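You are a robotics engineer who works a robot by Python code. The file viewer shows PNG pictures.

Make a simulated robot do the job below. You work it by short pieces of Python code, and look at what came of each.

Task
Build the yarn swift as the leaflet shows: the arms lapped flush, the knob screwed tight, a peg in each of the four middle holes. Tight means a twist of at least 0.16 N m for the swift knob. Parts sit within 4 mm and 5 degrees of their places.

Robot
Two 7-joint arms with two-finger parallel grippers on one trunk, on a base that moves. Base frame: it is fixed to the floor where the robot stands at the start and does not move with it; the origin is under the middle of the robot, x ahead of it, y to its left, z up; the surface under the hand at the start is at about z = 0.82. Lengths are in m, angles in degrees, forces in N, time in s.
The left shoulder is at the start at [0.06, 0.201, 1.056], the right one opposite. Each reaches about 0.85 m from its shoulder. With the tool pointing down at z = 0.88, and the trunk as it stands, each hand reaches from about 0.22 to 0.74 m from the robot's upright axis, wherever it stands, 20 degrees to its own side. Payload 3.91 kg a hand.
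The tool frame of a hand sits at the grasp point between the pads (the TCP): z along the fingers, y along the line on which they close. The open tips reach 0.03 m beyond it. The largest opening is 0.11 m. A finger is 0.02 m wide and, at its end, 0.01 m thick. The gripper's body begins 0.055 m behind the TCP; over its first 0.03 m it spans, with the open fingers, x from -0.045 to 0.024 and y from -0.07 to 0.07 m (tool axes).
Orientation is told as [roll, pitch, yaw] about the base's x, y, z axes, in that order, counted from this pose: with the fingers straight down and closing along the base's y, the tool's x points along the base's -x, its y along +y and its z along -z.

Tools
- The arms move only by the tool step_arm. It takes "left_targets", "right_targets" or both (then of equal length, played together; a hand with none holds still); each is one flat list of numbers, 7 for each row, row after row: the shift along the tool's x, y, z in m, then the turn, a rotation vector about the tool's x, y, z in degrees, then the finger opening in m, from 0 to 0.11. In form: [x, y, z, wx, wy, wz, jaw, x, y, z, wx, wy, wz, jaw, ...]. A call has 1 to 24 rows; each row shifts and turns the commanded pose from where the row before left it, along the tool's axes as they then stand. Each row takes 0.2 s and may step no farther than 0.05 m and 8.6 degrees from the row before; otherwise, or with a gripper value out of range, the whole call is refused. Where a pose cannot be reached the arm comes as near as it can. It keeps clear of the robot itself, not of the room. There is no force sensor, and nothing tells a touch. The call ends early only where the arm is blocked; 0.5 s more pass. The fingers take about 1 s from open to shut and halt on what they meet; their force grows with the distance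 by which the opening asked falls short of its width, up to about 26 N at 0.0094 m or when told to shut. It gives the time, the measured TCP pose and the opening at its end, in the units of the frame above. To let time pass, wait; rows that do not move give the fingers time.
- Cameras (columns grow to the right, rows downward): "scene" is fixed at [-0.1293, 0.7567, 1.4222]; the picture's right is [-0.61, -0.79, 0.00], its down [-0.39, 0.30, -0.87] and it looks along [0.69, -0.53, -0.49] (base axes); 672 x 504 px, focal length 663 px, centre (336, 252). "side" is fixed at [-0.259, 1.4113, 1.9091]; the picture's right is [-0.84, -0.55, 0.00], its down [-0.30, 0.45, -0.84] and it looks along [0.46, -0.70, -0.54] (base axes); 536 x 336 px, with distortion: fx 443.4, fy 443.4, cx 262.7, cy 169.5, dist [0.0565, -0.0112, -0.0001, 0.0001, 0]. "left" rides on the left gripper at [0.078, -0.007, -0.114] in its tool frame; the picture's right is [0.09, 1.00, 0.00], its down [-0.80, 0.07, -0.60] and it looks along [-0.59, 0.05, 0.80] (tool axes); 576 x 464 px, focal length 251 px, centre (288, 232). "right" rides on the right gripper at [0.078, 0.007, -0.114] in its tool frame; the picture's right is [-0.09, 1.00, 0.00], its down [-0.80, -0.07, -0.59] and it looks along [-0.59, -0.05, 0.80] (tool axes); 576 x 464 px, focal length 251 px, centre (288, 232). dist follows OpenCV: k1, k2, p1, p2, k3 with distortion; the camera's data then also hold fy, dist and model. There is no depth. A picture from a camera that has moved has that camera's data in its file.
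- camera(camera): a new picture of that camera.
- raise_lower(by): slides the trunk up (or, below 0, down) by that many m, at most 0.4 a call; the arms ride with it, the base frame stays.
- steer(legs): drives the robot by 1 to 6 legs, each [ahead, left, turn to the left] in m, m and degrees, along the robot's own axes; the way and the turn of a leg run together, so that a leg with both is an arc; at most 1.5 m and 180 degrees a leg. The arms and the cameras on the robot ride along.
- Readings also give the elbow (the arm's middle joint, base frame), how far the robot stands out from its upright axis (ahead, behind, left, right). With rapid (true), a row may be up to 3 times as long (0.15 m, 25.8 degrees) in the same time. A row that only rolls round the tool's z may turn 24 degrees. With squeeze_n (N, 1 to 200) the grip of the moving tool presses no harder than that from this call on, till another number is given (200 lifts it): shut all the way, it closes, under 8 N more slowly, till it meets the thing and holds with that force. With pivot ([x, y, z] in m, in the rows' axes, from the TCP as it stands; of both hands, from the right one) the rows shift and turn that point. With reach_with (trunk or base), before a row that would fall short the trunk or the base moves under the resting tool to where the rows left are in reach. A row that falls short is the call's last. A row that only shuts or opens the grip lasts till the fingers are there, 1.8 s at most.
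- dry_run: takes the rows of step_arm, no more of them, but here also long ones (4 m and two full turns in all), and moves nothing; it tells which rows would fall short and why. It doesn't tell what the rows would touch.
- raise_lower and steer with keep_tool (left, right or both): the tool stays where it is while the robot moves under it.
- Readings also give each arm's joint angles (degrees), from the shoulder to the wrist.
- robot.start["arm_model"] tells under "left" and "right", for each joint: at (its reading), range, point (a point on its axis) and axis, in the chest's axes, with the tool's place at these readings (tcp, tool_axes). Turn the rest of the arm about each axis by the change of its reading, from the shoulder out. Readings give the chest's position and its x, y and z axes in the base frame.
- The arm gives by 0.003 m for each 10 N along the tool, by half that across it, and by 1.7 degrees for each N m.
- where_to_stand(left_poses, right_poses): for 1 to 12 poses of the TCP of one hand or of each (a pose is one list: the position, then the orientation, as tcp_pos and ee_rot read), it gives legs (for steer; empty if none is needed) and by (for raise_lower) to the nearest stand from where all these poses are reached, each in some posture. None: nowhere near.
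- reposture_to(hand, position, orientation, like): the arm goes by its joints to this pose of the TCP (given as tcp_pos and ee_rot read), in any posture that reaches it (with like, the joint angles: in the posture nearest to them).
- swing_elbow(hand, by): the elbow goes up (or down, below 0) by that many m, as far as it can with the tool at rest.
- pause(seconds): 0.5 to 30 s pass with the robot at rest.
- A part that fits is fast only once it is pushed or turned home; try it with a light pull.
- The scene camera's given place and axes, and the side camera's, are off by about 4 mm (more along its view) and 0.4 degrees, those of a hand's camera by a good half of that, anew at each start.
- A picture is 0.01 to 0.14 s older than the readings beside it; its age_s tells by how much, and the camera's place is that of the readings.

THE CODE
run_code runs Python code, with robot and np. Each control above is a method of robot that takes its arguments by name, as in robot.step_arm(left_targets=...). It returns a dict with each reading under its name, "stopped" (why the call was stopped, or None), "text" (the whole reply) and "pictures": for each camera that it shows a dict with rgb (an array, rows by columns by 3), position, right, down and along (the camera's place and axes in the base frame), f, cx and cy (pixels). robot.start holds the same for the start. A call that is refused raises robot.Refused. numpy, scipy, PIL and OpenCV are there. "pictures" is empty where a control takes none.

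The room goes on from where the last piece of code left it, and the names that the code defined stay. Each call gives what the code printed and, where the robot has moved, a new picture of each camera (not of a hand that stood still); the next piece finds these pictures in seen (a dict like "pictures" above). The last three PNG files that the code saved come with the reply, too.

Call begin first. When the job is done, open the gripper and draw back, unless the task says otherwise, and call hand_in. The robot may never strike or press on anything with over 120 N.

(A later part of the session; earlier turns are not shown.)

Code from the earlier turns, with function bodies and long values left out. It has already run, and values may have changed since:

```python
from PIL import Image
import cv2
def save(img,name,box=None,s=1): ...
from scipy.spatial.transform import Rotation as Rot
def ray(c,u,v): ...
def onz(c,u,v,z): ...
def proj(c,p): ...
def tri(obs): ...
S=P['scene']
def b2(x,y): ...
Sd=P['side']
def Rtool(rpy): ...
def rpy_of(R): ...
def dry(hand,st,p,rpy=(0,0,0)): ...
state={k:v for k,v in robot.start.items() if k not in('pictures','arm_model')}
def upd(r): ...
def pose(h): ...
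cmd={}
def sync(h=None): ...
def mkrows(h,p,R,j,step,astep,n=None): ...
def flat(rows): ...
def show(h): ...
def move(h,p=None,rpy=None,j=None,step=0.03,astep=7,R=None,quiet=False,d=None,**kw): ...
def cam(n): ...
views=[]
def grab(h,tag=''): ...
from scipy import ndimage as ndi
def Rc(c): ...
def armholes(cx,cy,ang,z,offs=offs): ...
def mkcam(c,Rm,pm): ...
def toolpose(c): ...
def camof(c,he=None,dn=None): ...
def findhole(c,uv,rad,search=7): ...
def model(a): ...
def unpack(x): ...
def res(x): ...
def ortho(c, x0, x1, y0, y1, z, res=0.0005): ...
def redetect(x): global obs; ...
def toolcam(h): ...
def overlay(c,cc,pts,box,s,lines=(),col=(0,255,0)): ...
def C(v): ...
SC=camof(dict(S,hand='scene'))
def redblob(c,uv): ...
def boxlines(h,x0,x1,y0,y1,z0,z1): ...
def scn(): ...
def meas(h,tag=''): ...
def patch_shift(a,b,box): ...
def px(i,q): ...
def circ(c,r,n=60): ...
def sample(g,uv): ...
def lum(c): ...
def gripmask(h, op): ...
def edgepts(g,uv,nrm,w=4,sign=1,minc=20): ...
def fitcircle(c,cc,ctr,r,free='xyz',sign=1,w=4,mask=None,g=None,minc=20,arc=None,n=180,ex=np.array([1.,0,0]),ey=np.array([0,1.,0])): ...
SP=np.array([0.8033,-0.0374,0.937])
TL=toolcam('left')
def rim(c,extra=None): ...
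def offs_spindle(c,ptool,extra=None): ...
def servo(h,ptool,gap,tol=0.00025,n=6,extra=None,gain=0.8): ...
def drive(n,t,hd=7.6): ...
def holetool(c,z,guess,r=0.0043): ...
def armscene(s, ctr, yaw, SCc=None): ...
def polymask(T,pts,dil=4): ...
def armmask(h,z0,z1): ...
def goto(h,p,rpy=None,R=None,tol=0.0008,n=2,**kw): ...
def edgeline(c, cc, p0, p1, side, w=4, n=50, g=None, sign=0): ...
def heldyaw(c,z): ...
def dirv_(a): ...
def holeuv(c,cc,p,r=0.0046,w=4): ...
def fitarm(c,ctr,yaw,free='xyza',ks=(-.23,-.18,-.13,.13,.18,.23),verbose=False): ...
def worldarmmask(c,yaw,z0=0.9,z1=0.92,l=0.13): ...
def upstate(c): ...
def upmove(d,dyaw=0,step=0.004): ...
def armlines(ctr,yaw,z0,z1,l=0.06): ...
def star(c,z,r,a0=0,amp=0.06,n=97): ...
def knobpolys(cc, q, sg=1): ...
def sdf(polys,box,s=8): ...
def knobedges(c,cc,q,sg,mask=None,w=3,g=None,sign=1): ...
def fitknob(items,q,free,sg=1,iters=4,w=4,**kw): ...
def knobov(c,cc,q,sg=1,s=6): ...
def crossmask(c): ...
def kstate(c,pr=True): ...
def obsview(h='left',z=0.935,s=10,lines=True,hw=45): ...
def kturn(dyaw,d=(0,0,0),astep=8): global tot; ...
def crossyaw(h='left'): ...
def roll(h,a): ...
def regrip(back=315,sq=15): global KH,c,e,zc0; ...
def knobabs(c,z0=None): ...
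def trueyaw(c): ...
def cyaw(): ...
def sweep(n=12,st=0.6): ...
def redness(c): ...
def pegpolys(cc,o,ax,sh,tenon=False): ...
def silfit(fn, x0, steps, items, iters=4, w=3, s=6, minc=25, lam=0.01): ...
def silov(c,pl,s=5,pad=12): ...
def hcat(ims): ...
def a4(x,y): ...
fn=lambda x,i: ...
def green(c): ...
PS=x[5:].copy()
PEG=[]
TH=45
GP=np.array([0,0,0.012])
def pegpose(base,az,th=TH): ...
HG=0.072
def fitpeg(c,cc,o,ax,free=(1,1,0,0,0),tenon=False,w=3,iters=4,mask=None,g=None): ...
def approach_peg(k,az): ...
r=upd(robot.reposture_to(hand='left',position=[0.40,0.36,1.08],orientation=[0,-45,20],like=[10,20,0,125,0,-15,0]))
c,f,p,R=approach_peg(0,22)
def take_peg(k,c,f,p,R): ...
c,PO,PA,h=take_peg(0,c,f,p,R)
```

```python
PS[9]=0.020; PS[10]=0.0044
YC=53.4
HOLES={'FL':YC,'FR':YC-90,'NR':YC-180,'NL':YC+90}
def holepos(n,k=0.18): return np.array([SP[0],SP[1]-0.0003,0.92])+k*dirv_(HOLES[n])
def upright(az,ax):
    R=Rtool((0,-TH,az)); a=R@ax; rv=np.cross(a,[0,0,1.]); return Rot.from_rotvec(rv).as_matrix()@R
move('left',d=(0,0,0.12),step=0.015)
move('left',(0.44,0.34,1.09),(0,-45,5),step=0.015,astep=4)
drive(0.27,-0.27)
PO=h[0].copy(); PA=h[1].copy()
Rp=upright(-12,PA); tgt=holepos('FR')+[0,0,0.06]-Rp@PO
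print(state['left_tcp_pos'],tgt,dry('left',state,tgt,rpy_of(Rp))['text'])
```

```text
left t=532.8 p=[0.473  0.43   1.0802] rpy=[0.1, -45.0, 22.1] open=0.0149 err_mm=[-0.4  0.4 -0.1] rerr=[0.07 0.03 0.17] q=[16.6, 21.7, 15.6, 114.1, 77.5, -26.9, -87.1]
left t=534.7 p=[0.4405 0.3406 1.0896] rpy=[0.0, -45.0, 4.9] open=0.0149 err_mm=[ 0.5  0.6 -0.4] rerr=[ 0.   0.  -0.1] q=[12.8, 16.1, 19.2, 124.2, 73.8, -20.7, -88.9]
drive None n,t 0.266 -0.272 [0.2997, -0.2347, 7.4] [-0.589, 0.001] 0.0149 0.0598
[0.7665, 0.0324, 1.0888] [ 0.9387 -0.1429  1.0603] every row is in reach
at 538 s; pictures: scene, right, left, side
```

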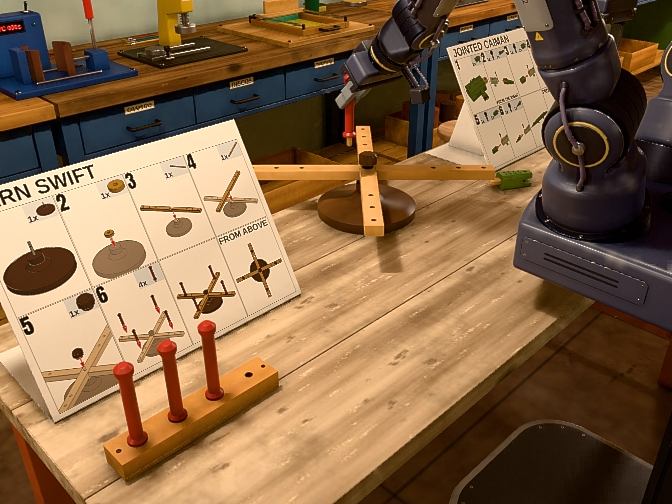

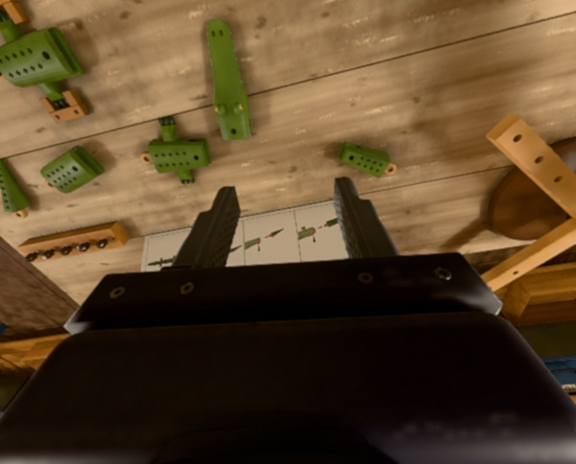

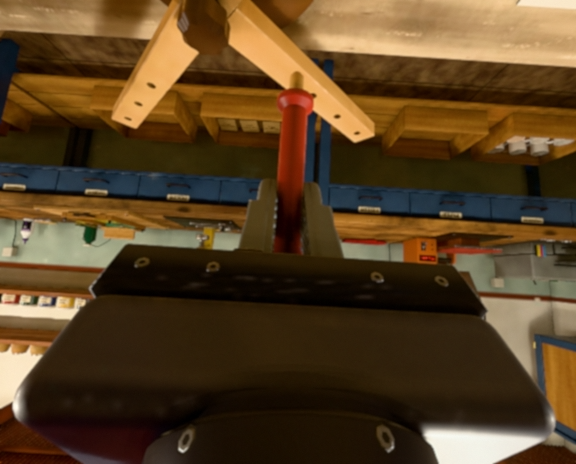

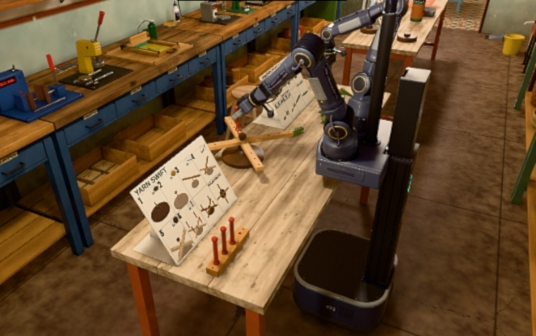

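```python
move('left',tgt+[0,0,0.02],R=Rp,step=0.015,astep=4)
c=goto('left',holepos('FR')+[0,0,0.035]-Rp@PO,R=Rp,step=0.01,n=1)
def pegstate(c,name,pr=True):
    # peg in hand and target hole, both from this picture
    cc=C(c); pt,Rt=c['tp']; ob=[]
    pm=np.zeros((464,576),np.uint8)
    for q in pegpolys(TL,PO,PA,PS,True): cv2.fillPoly(pm,[q.astype(np.int32)],1)
    pm=ndi.binary_dilation(pm>0,iterations=7)
    for k in (0.13,0.18,0.23):
        P_=holepos(name,k); uv=proj(cc,P_)
        if not(8<uv[1]<456 and 8<uv[0]<568) or pm[int(uv[1]),int(uv[0])]: continue
        hh=holeuv(c,cc,P_)
        if hh is not None: ob.append((k,onz(cc,*hh[0],0.92)-P_,hh[1],hh[0]))
    return ob
ob=pegstate(c,'FR')
for o in ob: print(o)
hh=fitpeg(c,TL,PO,PA,free=(1,1,0,0,1),g=redness(c)); print(hh[:4])
im=overlay(c,C(c),[holepos('FR',k) for k in(.13,.18,.23)],(190,0,400,140),7); save(im,'a.png')
save(silov(c,pegpolys(TL,PO,PA,PS,True),8,20)[:700],'b.png')
```

```text
left t=541.6 p=[ 0.9362 -0.1443  1.0797] rpy=[0.4, -45.1, -12.1] open=0.0149 err_mm=[-2.5 -1.4 -0.6] rerr=[0.12 0.05 0.18] q=[-4.3, 48.4, 24.7, 86.2, 96.3, -29.1, -121.8]
left at [ 0.938  -0.1434  1.0357] err mm [-0.7 -0.4  0.5] rot [0.02 0.1  0.1 ] tries 1 open 0.0149 q [-5.1, 52.2, 20.4, 87.3, 86.1, -25.1, -111.3]
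(0.18, array([-0.0017, -0.0022,  0.    ]), np.float64(0.0044951891251110605), array([295.4224,  52.2133]))
(0.23, array([-0.002 , -0.0025,  0.    ]), np.float64(0.004248538813497062), array([265.3589,  95.2246]))
(array([0.0503, 0.0001, 0.0632]), array([-0.7093, -0.0018, -0.7049]), 190, 0.4538523256778717)
at 545 s; pictures: scene, left, side, a.png, b.png
```

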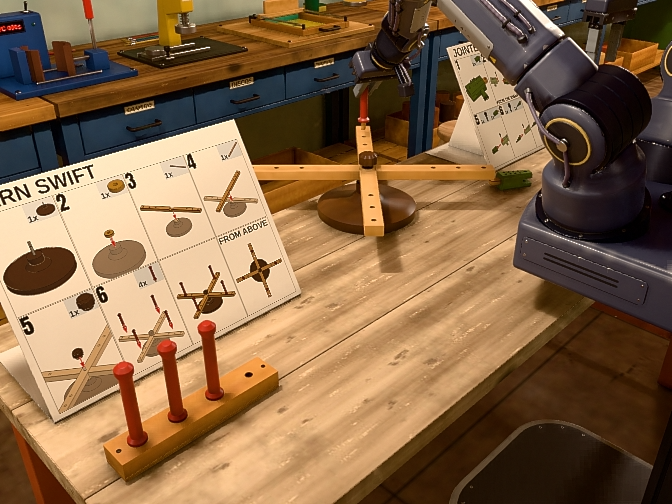

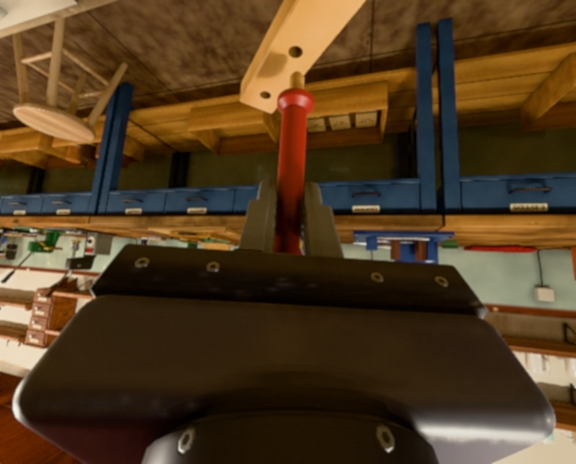

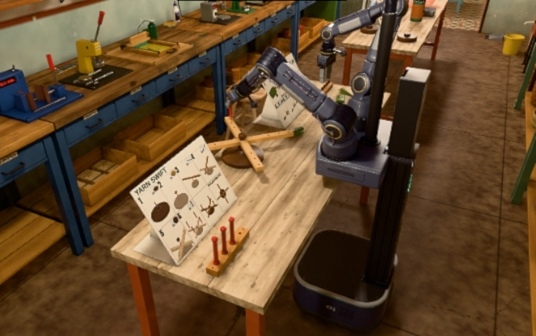

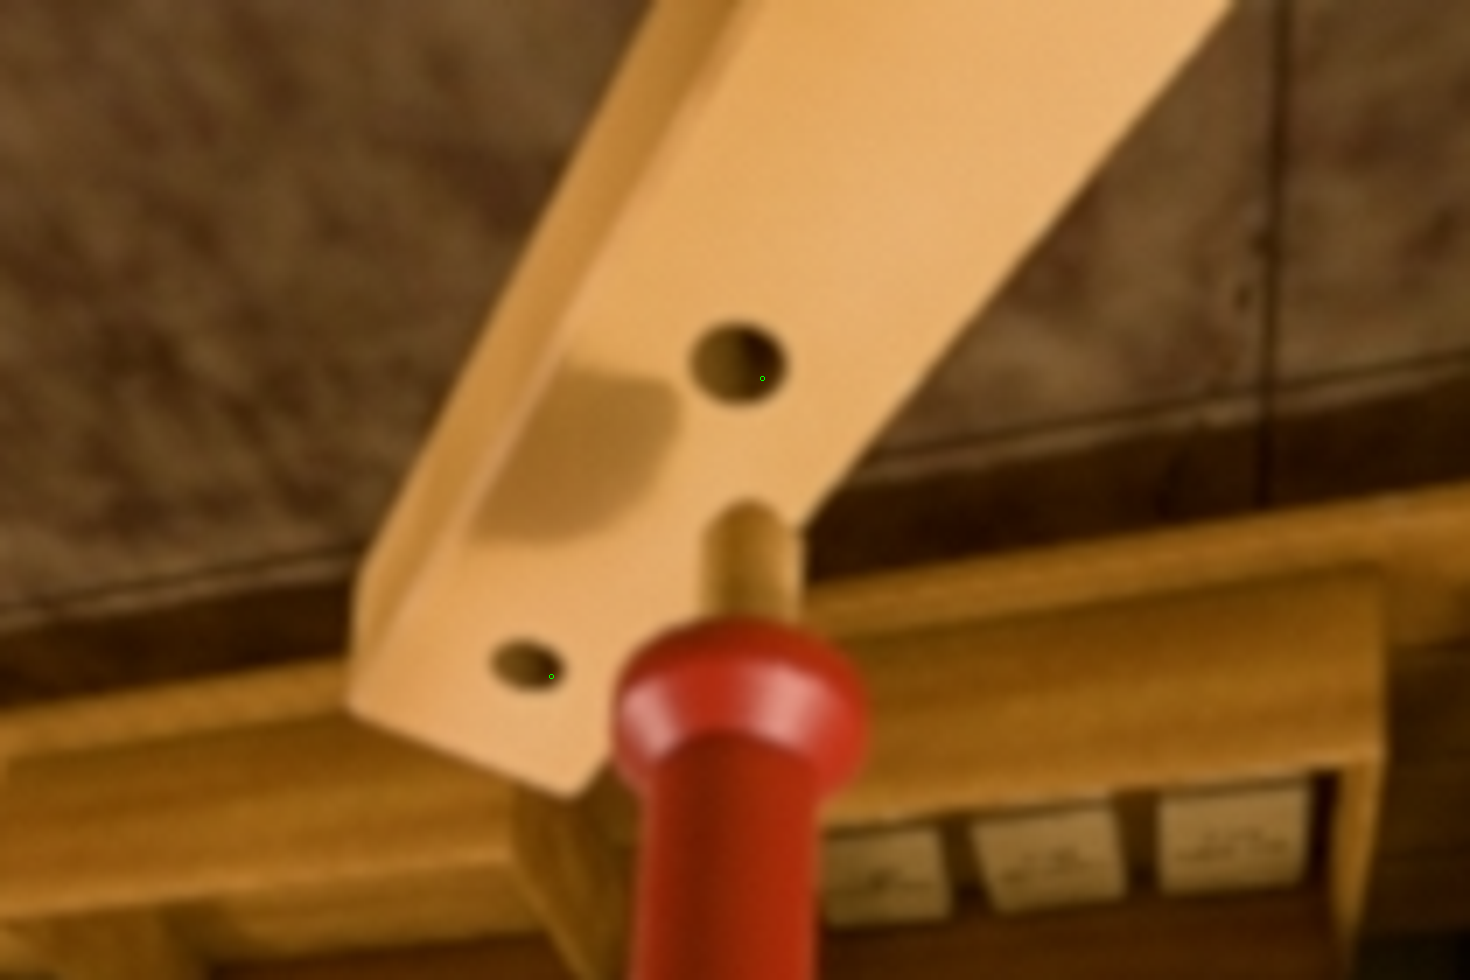

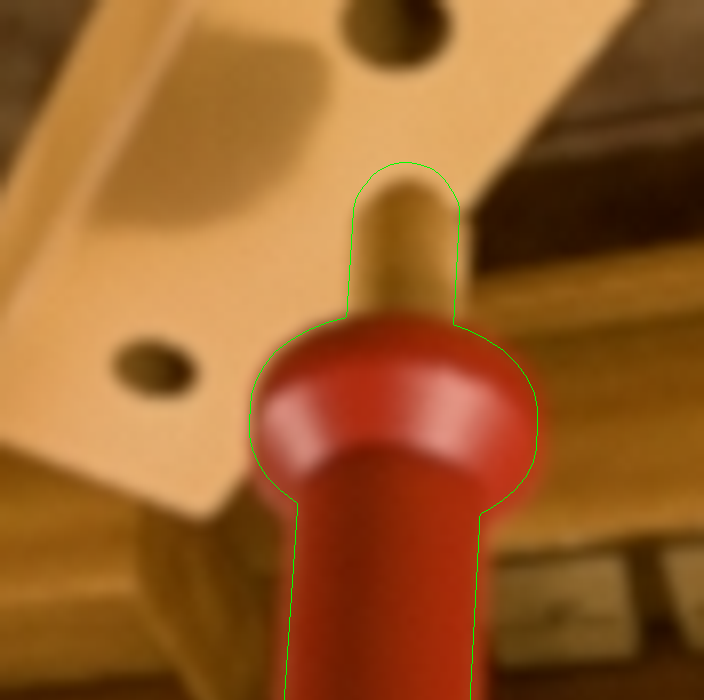

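```python
PS[9]=0.018
HW={}
def pegoff(c,name,pr=True):
    ob=pegstate(c,name); pt,Rt=c['tp']; tip=pt+Rt@(PO-PA*0.018)
    mid=[o for o in ob if o[0]==0.18]; oth=[o for o in ob if o[0]!=0.18]
    if mid and oth: HW[name]={o[0]:mid[0][1]-o[1] for o in oth}
    if mid and tip[2]>0.925: d=mid[0][1]
    elif oth: d=np.mean([o[1]+HW.get(name,{}).get(o[0],0) for o in oth],0)
    else: d=HW.get(name+'d',np.zeros(3))
    HW[name+'d']=d; e=tip-(holepos(name)+d)
    if pr: print('tip off mm',np.round(e*1000,2),'hole d',np.round(d[:2]*1000,2),[o[0] for o in ob],'tilt',np.round(np.degrees((Rt@PA)[:2]),2),'lag',round((pt[2]-cmd['left'][0][2])*1000,2),'open',state['left_opening'])
    return e
def pegservo(name,c,gap=0.008):
    e=pegoff(c,name)
    for i in range(6):
        if np.abs(e[:2]).max()<0.0005 and abs(e[2]-gap)<0.0015: break
        move('left',d=-0.8*(e-[0,0,gap]),quiet=True,step=0.006); upd(robot.pause(seconds=0.5)); c=meas('left'); e=pegoff(c,name)
    return c,e
PO=np.array([0.0503,-0.0001,0.0632]); PA=np.array([-0.7093,0.001,-0.7049])
c,e=pegservo('FR',c); ims=[c['rgb'][20:130,250:340]]
for dz in (0.008,0.004,0.004):
    z0=e[2]; move('left',d=(0,0,-dz),quiet=True,step=0.003); upd(robot.pause(seconds=0.5)); c=meas('left'); e=pegoff(c,'FR'); ims.append(c['rgb'][20:130,250:340])
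    if z0-e[2]<dz-0.0018: print('held up'); break
save(np.hstack(ims),'a.png',s=5)
```

```text
tip off mm [ 0.94  2.11 17.48] hole d [-1.68 -2.17] [0.18, 0.23] tilt [ 0.08 -0.14] lag 0.47 open 0.0149
tip off mm [-0.68  0.44 10.27] hole d [-0.58 -3.02] [0.18] tilt [ 0.14 -0.19] lag 0.86 open 0.0149
tip off mm [0.24 0.78 7.87] hole d [-0.58 -3.02] [] tilt [ 0.12 -0.11] lag 0.27 open 0.0149
tip off mm [ 1.22 -0.27  7.88] hole d [-1.49 -2.07] [0.18] tilt [ 0.08 -0.06] lag 0.17 open 0.0149
tip off mm [-1.44  0.05  9.5 ] hole d [-0.34 -2.64] [0.18] tilt [ 0.12 -0.18] lag 1.7 open 0.0149
tip off mm [ 2.54 -1.01  5.37] hole d [-3.12 -1.52] [0.23] tilt [ 0.04 -0.17] lag -1.24 open 0.0149
tip off mm [ 0.07 -0.15  7.96] hole d [-3.15 -2.35] [0.23] tilt [ 0.12 -0.14] lag -0.74 open 0.0149
tip off mm [-1.61 -0.21  1.21] hole d [-1.73 -2.29] [0.13, 0.23] tilt [ 0.13 -0.22] lag 0.51 open 0.0149
tip off mm [ 1.93 -0.75 -2.89] hole d [-3.24 -0.67] [0.13, 0.23] tilt [-0.02 -0.03] lag 0.38 open 0.0149
tip off mm [ 3.09  0.24 -7.  ] hole d [-4.81 -2.5 ] [0.13] tilt [-0.1  -0.03] lag 0.26 open 0.0149
at 556 s; pictures: scene, left, side, a.png
```

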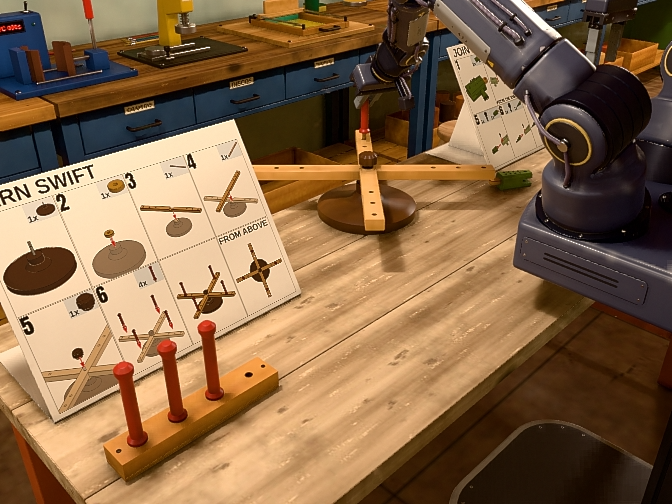

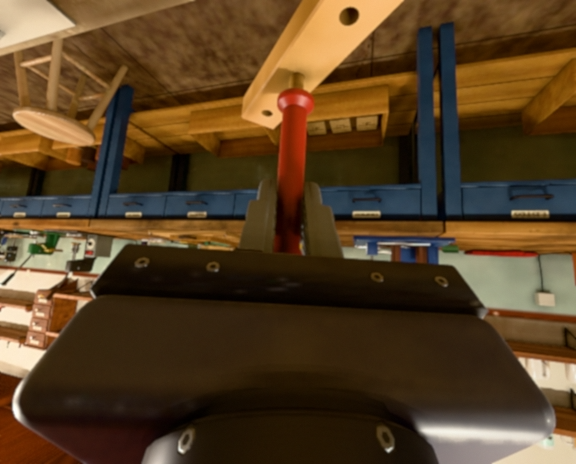

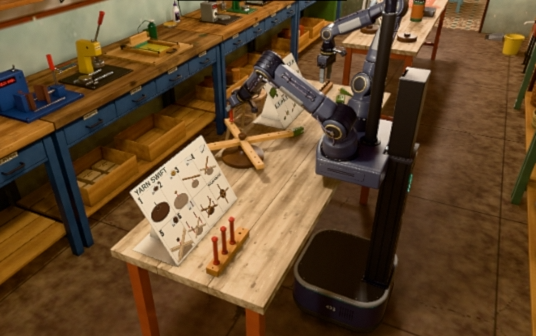

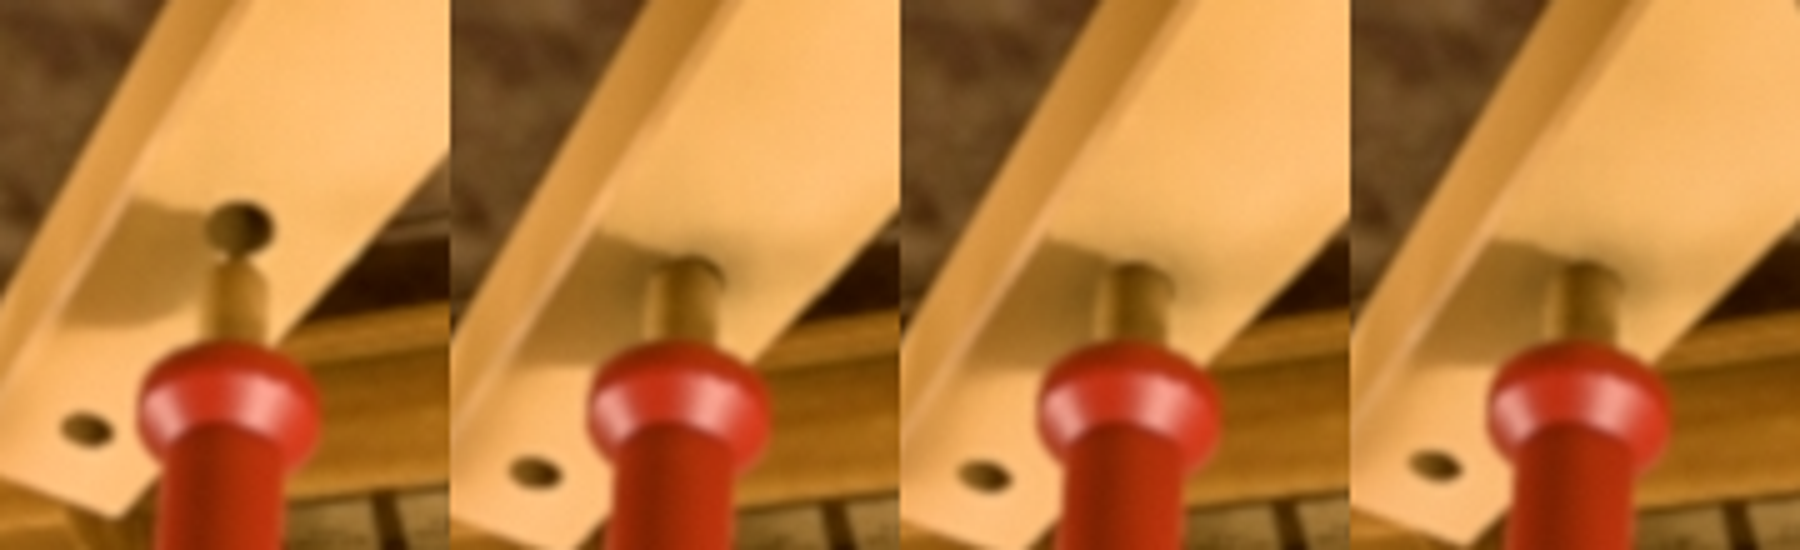

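```python
s1=scn()
move('left',d=(0,0,0.007),step=0.002); upd(robot.pause(seconds=0.5)); c=meas('left'); e=pegoff(c,'FR'); im1=c['rgb'][20:130,250:340]
s2=scn()
save(np.vstack([s1['rgb'][110:245,240:510],s2['rgb'][110:245,240:510]]),'a.png',s=5)
save(im1,'b.png',s=8)
```

```text
left t=556.8 p=[ 0.9353 -0.1454  1.0173] rpy=[0.2, -45.1, -12.0] open=0.0149 err_mm=[-1.1 -0.8 -0.7] rerr=[-0.02  0.08  0.14] q=[-4.4, 54.0, 20.2, 88.1, 80.0, -24.8, -105.6]
tip off mm [ 0.24 -0.02 -0.85] hole d [-3.   -1.57] [0.13, 0.23] tilt [ 0.07 -0.06] lag -0.56 open 0.0149
at 557 s; pictures: scene, left, side, a.png, b.png
```

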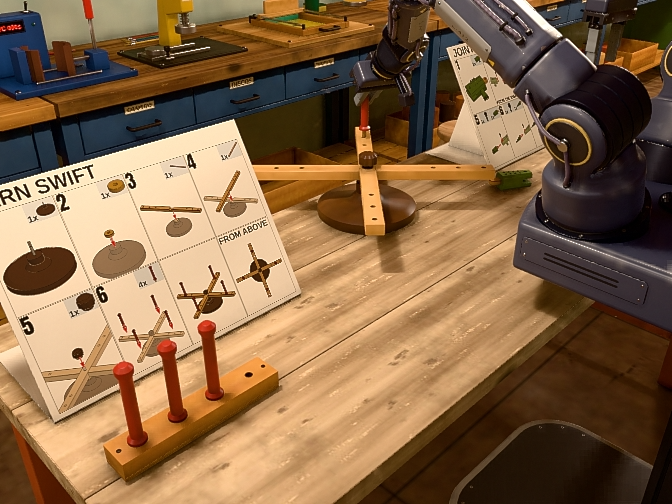

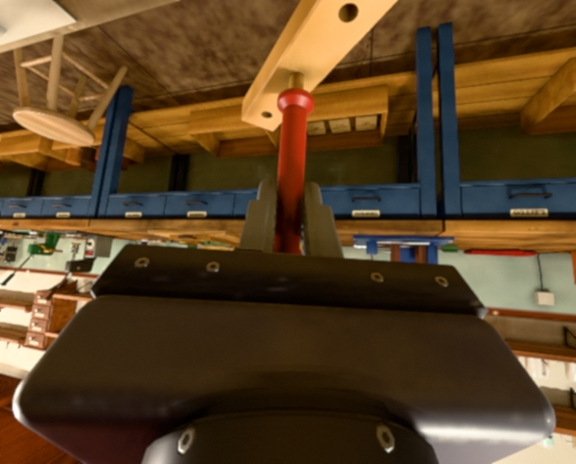

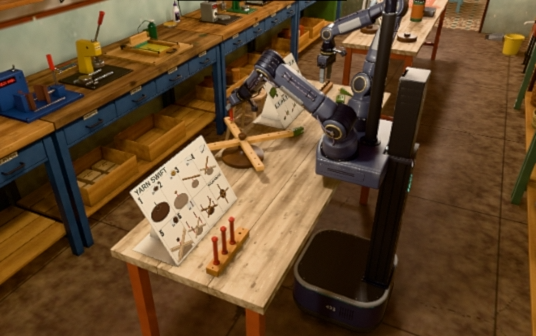

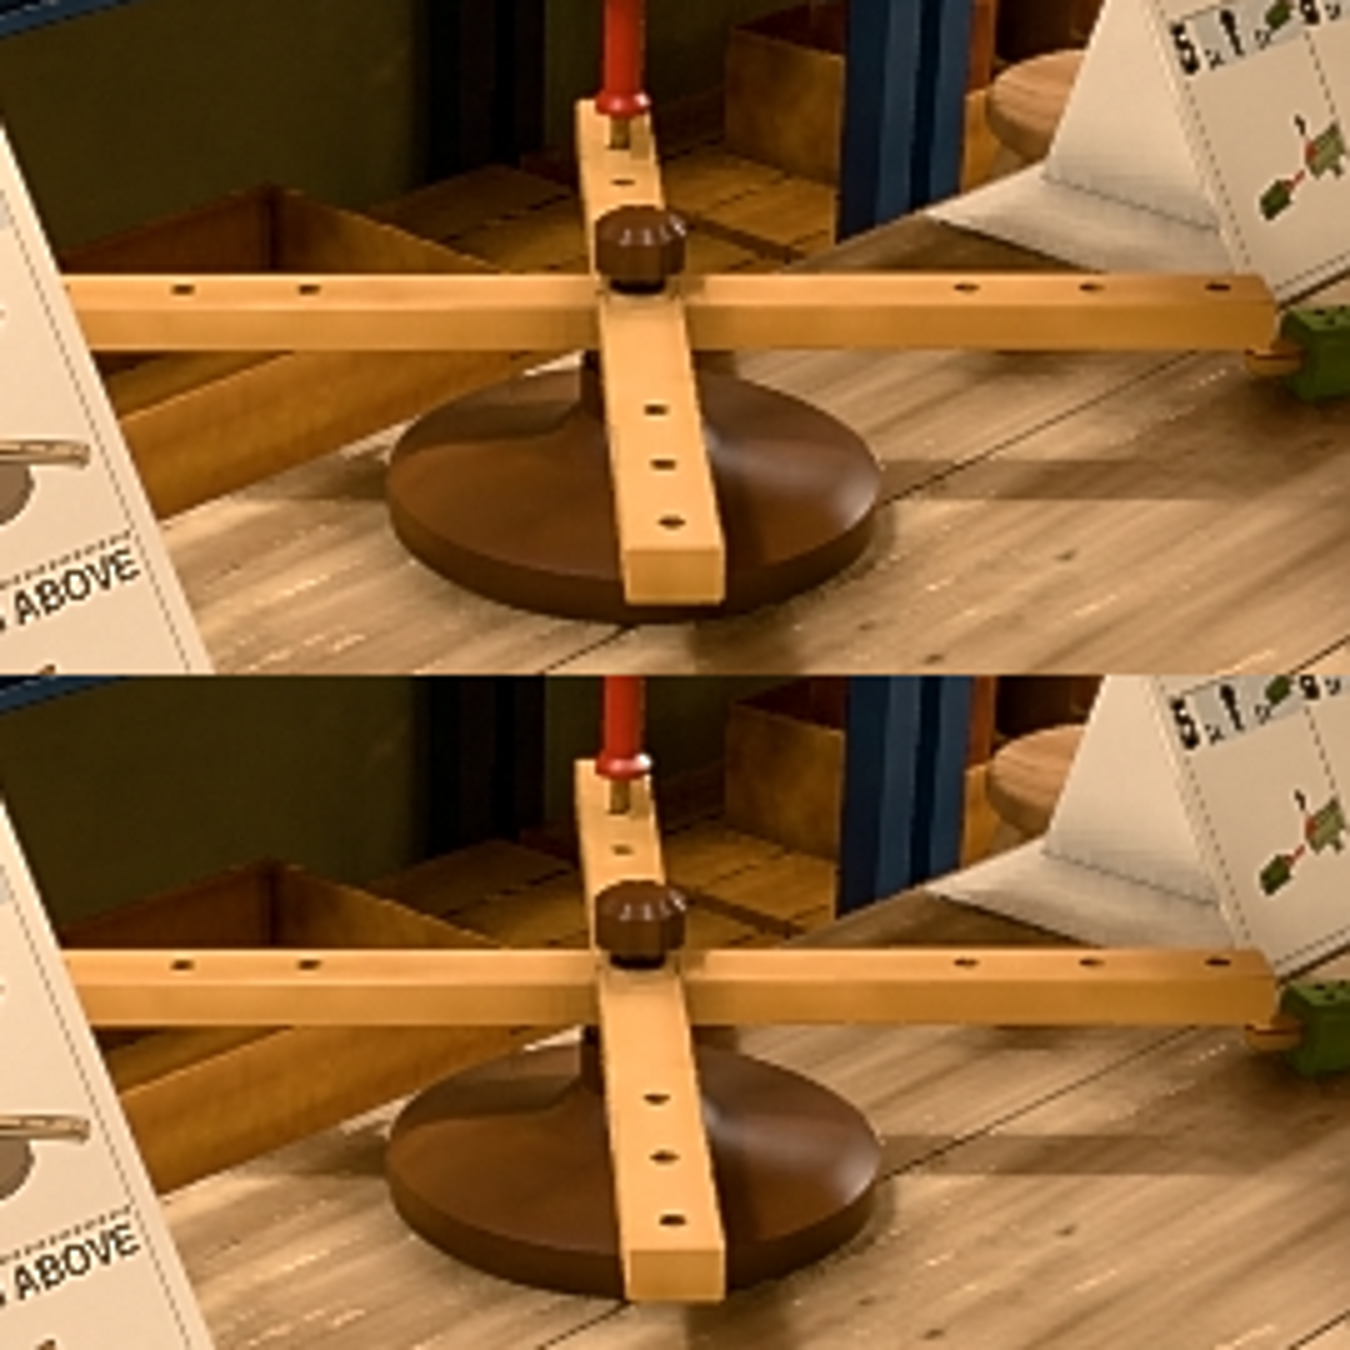

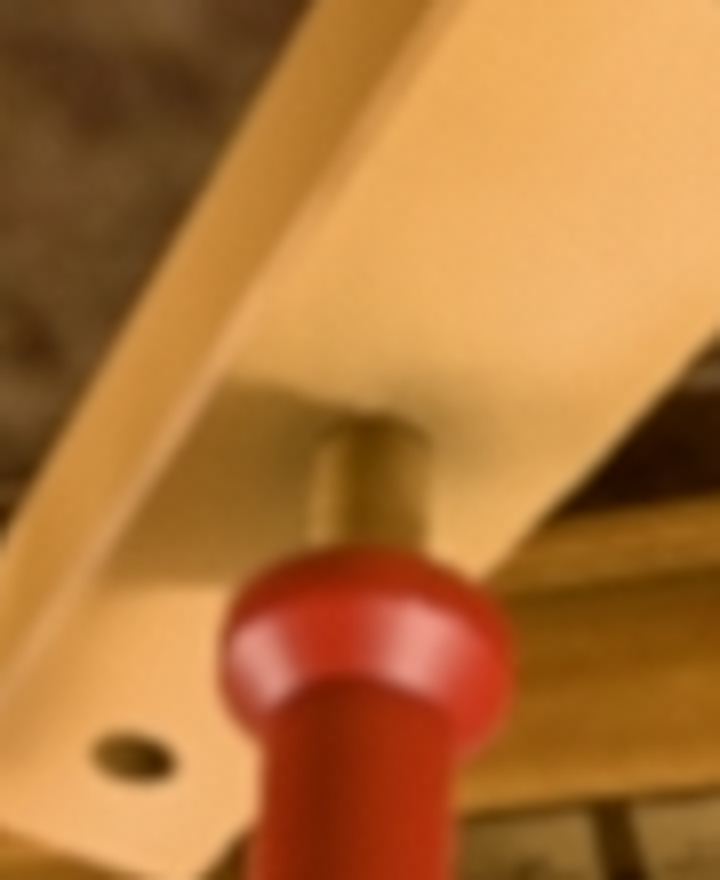

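```python
cr=meas('right'); print('caiman leaflet corner',onz(C(cr),333,202,0.822),tri([(SC,447,45),(Sd,260.5,78)]))
HP=holepos('FR')+[-0.0017,-0.0022,0]
move('right',(0.72,-0.36,1.12),(0,-10,35),j=0.08,step=0.02)
tg=HP-dirv_(55)*0.125; tg[2]=1.02
print(dry('right',state,tg,(0,-40,55))['text'])
move('right',tg,(0,-40,55),step=0.015,astep=5); tg[2]=0.962; move('right',tg,step=0.012); upd(robot.pause(seconds=0.5))
def rview(P_,s=14,hw=28,pts=()):
    o=meas('right'); cc=C(o); u,v=proj(cc,P_).astype(int)
    return overlay(o,cc,list(pts),(u-hw,v-22,u+hw,v+38),s)[::-1,::-1]
ims=[rview(HP)]
move('left',d=(0,0,0.006),step=0.003); upd(robot.pause(seconds=0.5)); c=meas('left'); e=pegoff(c,'FR'); ims.append(rview(HP))
save(np.hstack(ims),'a.png'); save(c['rgb'][20:130,250:340],'b.png',s=8)
```

```text
caiman leaflet corner [ 0.7912 -0.4257  0.822 ] (array([ 0.9019, -0.3383,  1.1005]), array([0.0005, 0.0005]))
right t=559.6 p=[ 0.7193 -0.3589  1.1204] rpy=[-0.3, -10.1, 35.0] open=0.0798 err_mm=[-0.7  1.1  0.4] rerr=[-0.18 -0.25 -0.05] q=[9.1, 9.7, 24.0, 113.9, -26.1, 54.9, 0.1]
every row is in reach
right t=563.1 p=[ 0.876  -0.2511  1.0198] rpy=[-0.1, -39.9, 55.1] open=0.0798 err_mm=[ 1.6 -1.5 -0.2] rerr=[-0.13 -0.01  0.04] q=[17.5, 42.8, 29.3, 99.9, -33.1, 16.8, -22.4]
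right t=564.6 p=[ 0.8743 -0.2503  0.9618] rpy=[-0.1, -39.9, 55.1] open=0.0798 err_mm=[-0.1 -0.7 -0.2] rerr=[-0.13 -0.01  0.04] q=[16.0, 49.2, 23.4, 100.1, -35.8, 8.8, -22.4]
left t=565.9 p=[ 0.9351 -0.1434  1.0235] rpy=[0.2, -45.1, -12.5] open=0.0149 err_mm=[-1.3  1.2 -0.5] rerr=[-0.02  0.08 -0.36] q=[-4.4, 53.2, 20.5, 88.3, 81.8, -24.7, -107.6]
tip off mm [-0.86 -0.08  4.78] hole d [-2.3  -0.25] [0.23] tilt [ 0.11 -0.11] lag -0.93 open 0.0149
at 566 s; pictures: scene, right, left, side, a.png, b.png
```

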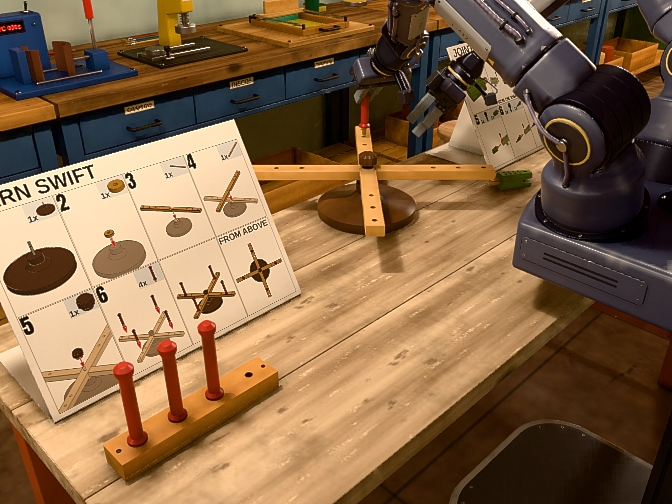

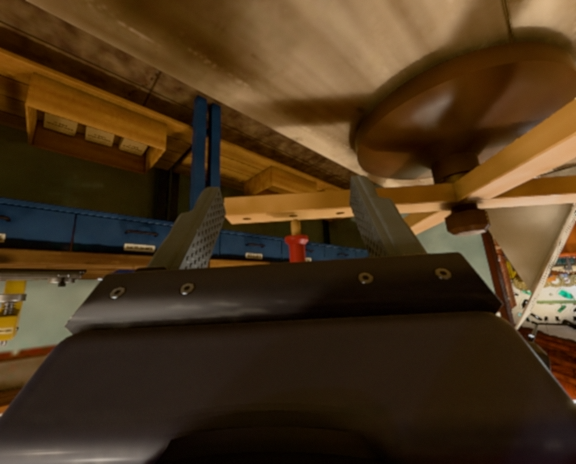

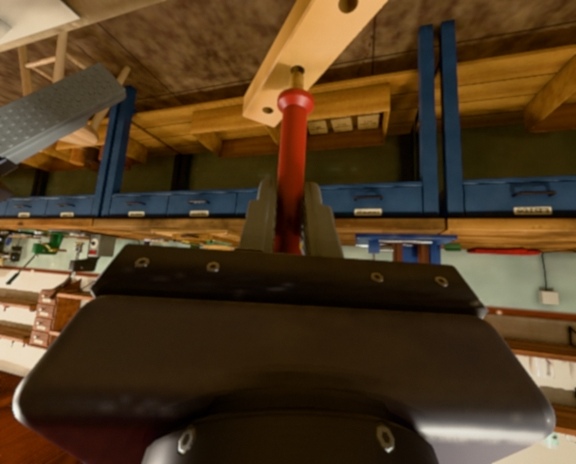

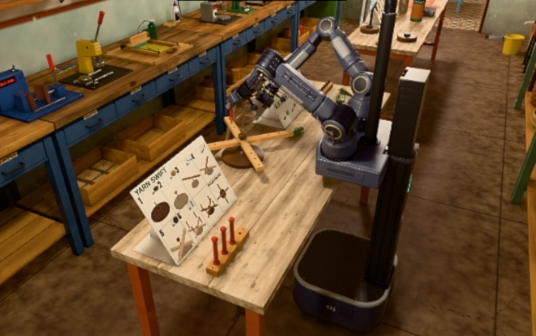

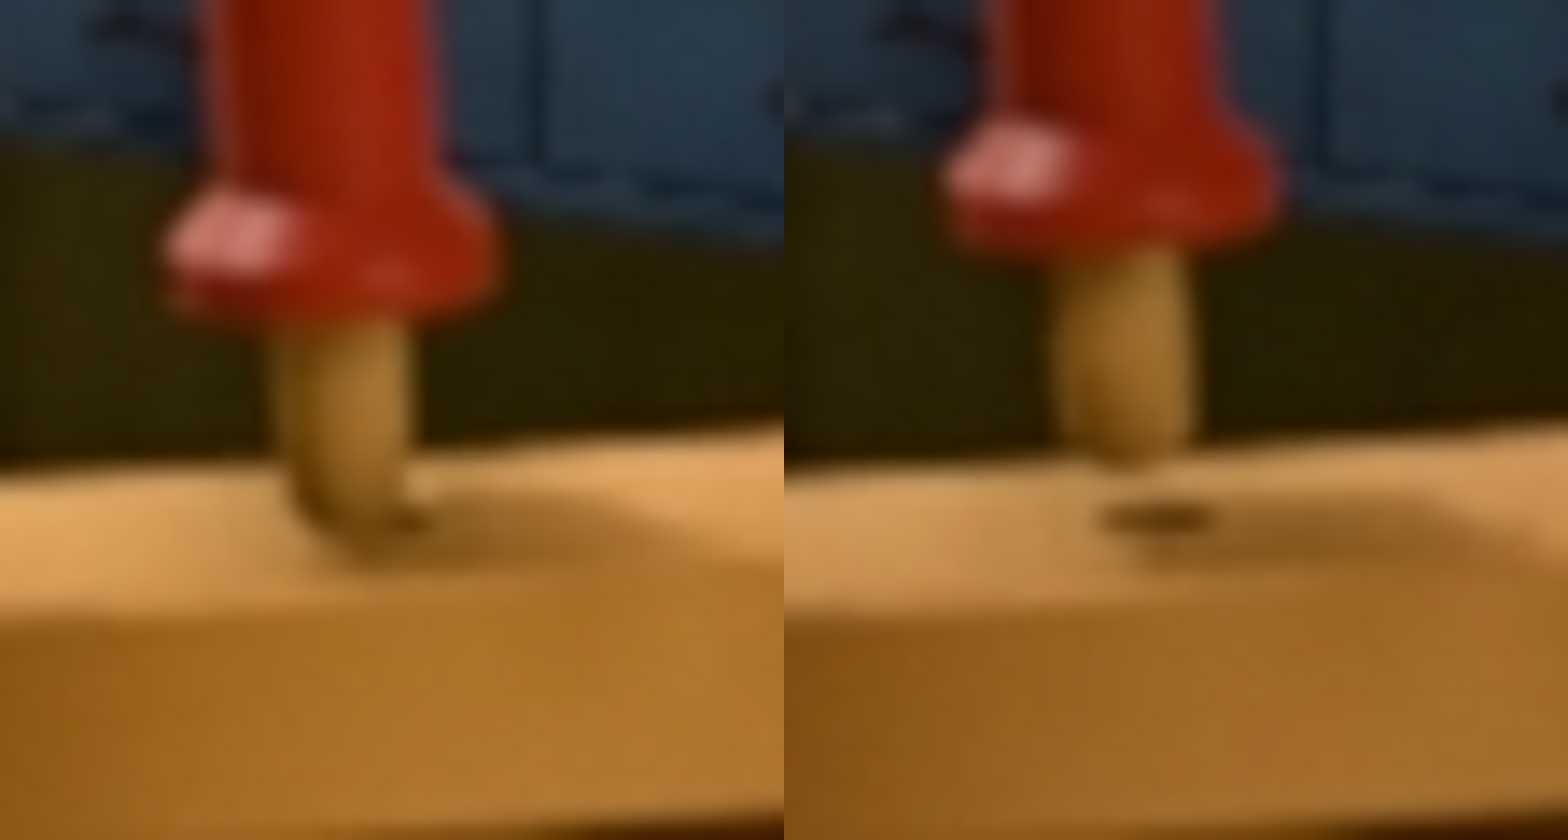

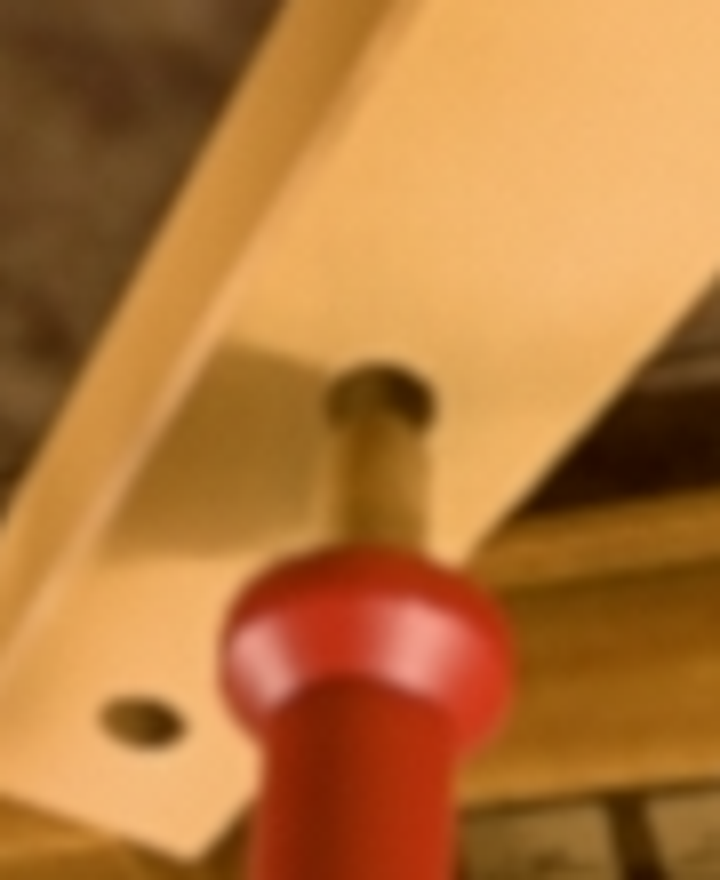

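```python
print(onz(SC,447,45,1.081),onz(SC,490,173,0.822),onz(SC,423,152,0.822),onz(SC,577,131,0.822))
print('ref',onz(SC,236,119,1.081),onz(SC,301,294,0.822))
for v in views:
    pass
s=scn(); save(np.hstack([S['rgb'][20:190,410:530],s['rgb'][20:190,410:530]]),'a.png',s=6)
sd=cam('side'); save(np.hstack([Sd['rgb'][40:140,240:330],sd['rgb'][40:140,240:330]]),'b.png',s=8)
```

```text
[ 0.9659 -0.4063  1.081 ] [ 0.7889 -0.3974  0.822 ] [ 0.9814 -0.3674  0.822 ] [ 0.8431 -0.8088  0.822 ]
ref [0.7897 0.2545 1.081 ] [0.6321 0.2442 0.822 ]
at 566 s; pictures: a.png, b.png
```

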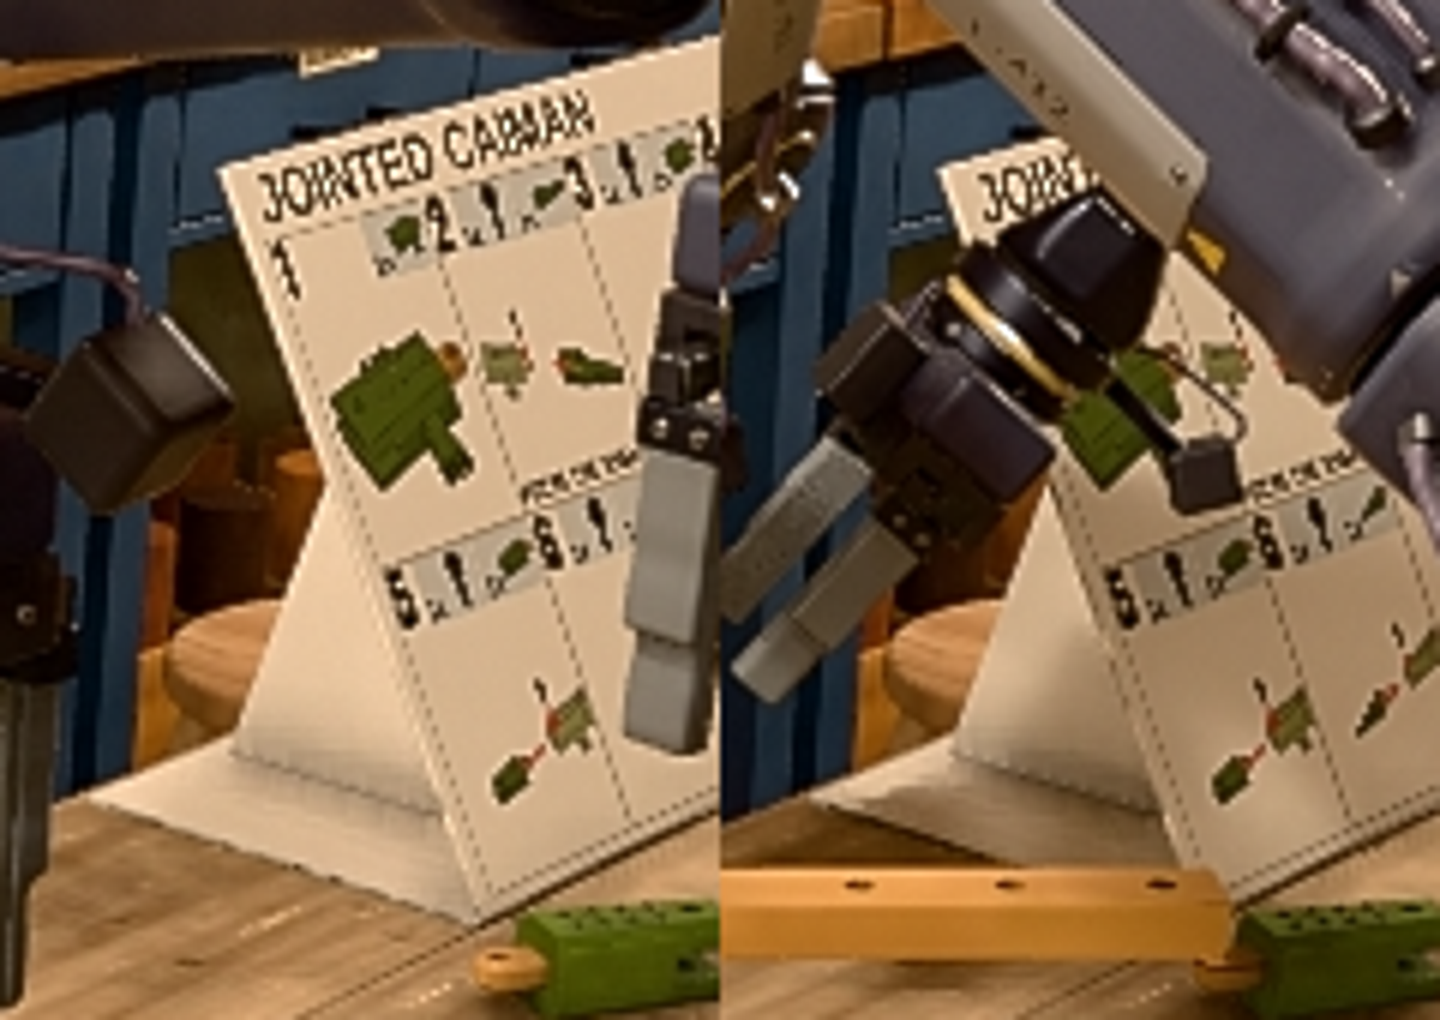

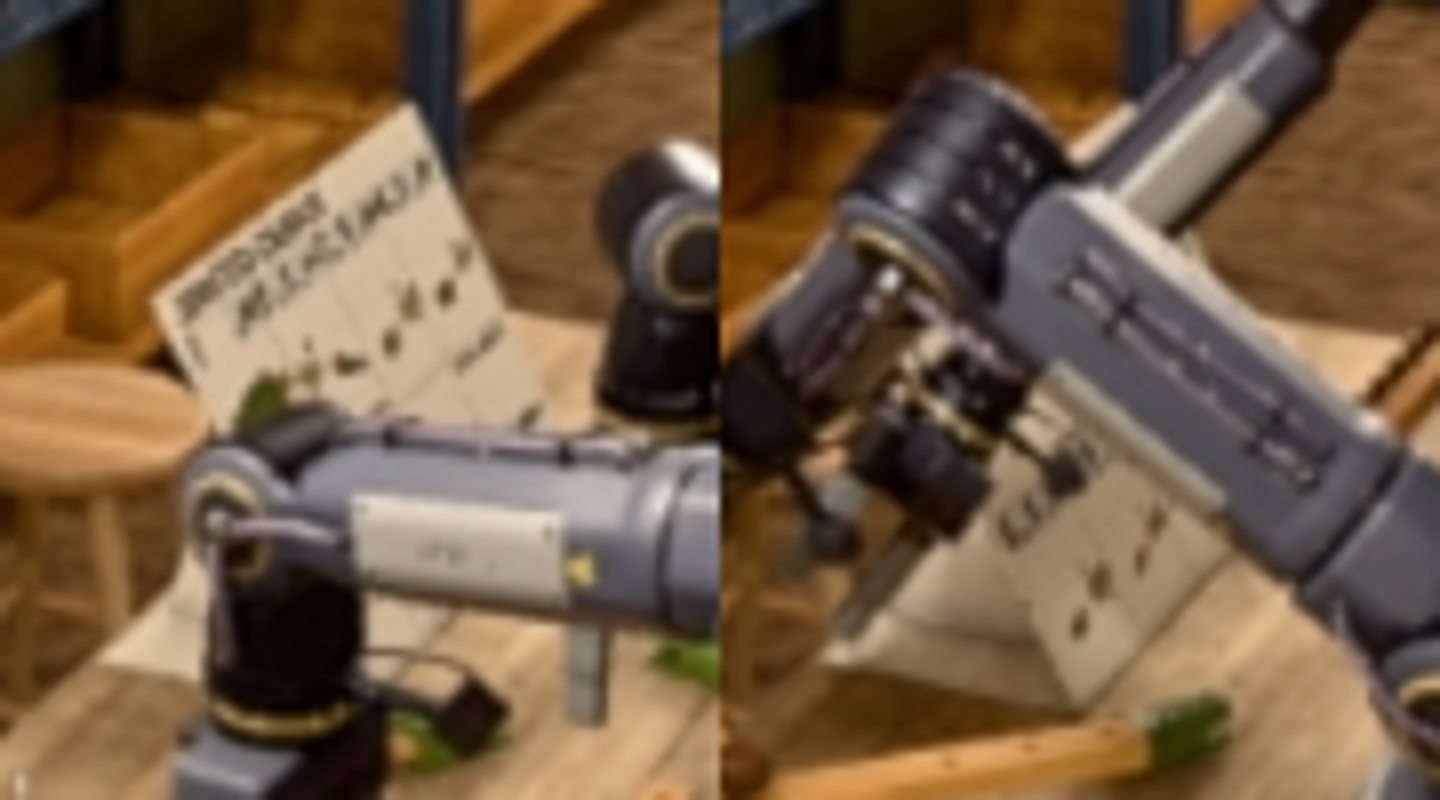

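```python
def holecen(c,cc,P_,search=5):
    # centre of a hole seen at a slant: dark blob, weighted
    uv=proj(cc,P_); g=c['rgb'][...,0].astype(float); rim_=proj(cc,circ(P_,0.0046,24))-uv
    K=np.zeros((31,31),np.uint8); cv2.fillPoly(K,[np.round((rim_+15)*16).astype(np.int32)],1,shift=4); K=K>0
    Rg=ndi.binary_dilation(K,iterations=3)&~ndi.binary_dilation(K,iterations=1)
    u,v=int(uv[0]),int(uv[1]); gp=np.pad(g,40,mode='edge'); best=None
    for du in range(-search,search+1):
        for dv in range(-search,search+1):
            sub=gp[v+dv+25:v+dv+56,u+du+25:u+du+56]; sc=np.percentile(sub[Rg],30)-sub[K].mean()
            if best is None or sc>best[0]: best=(sc,du,dv,sub)
    sc,du,dv,sub=best; bg=np.percentile(sub[Rg],30); fg=np.percentile(sub[K],60)
    m=np.clip((bg-sub)/max(bg-fg,5),0,1)*ndi.binary_dilation(K,iterations=1); yy,xx=np.mgrid[-15:16,-15:16]
    return np.array([u+du+0.5+(m*xx).sum()/m.sum(),v+dv+0.5+(m*yy).sum()/m.sum()]),sc
def latoff(c,o,ax,HP):
    cc=C(c); vd=HP-cc['position']; lat=np.cross([0,0,1.],vd); lat/=np.linalg.norm(lat)
    f2=lambda x,i: pegpolys(cc,o+x[0]*lat+x[1]*ax,ax,PS)
    x,n_,r_=silfit(f2,np.zeros(2),[3e-4,3e-4],[(redness(c),gripmask(c['hand'],c['open']))],iters=4,w=4)
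    uv,sc=holecen(c,cc,HP); oo,dd=ray(cc,*uv); Hq=oo+dd*np.linalg.norm(vd)
    tip=o+x[0]*lat+x[1]*ax-0.018*ax
    return lat,(tip-Hq)@lat,(tip-Hq)[2],round(sc),n_
def stereo(HP,h='left',ho='right',pr=True):
    c=meas(h); o_=meas(ho); pt,Rt=c['tp']; o=pt+Rt@PO; ax=Rt@PA
    a=latoff(c,o,ax,HP); b=latoff(o_,o,ax,HP)
    e=np.linalg.solve(np.array([a[0][:2],b[0][:2]]),[a[1],b[1]])
    if pr: print('lat own %.2f other %.2f'%(a[1]*1000,b[1]*1000),'xy',np.round(e*1000,2),'gap by other %.1f by reading %.1f'%(b[2]*1000,((o-0.018*ax)[2]-0.92)*1000),a[3:],b[3:])
    return c,np.r_[e,b[2]],(a[1],b[1])
def align2(HP,gap=0.008,n=6,**kw):
    h=kw.get('h','left')
    for i in range(n+1):
        c,e,l=stereo(HP,**kw)
        if (max(abs(l[0]),abs(l[1]))<0.0004 and abs(e[2]-gap)<0.002) or i==n: return c,e
        d=-0.75*(e-[0,0,gap]); d[:2]=np.clip(d[:2],-0.004,0.004)
        move(h,d=d,quiet=True,step=0.004); upd(robot.pause(seconds=0.5))
move('left',d=(0.0015,-0.0003,0.005),quiet=True); upd(robot.pause(seconds=0.5))
c,e=align2(HP,gap=0.009)
save(hcat([rview(HP),np.array(Image.fromarray(c['rgb'][20:130,250:340]).resize((630,770),Image.BICUBIC))]),'a.png')
```

```text
lat own -0.70 other 0.24 xy [-0.74 -0.58] gap by other 10.4 by reading 10.2 (127, 186) (39, 47)
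lat own 0.34 other -0.30 xy [0.56 0.25] gap by other 9.4 by reading 9.4 (101, 191) (40, 45)
at 569 s; pictures: scene, left, side, a.png
```

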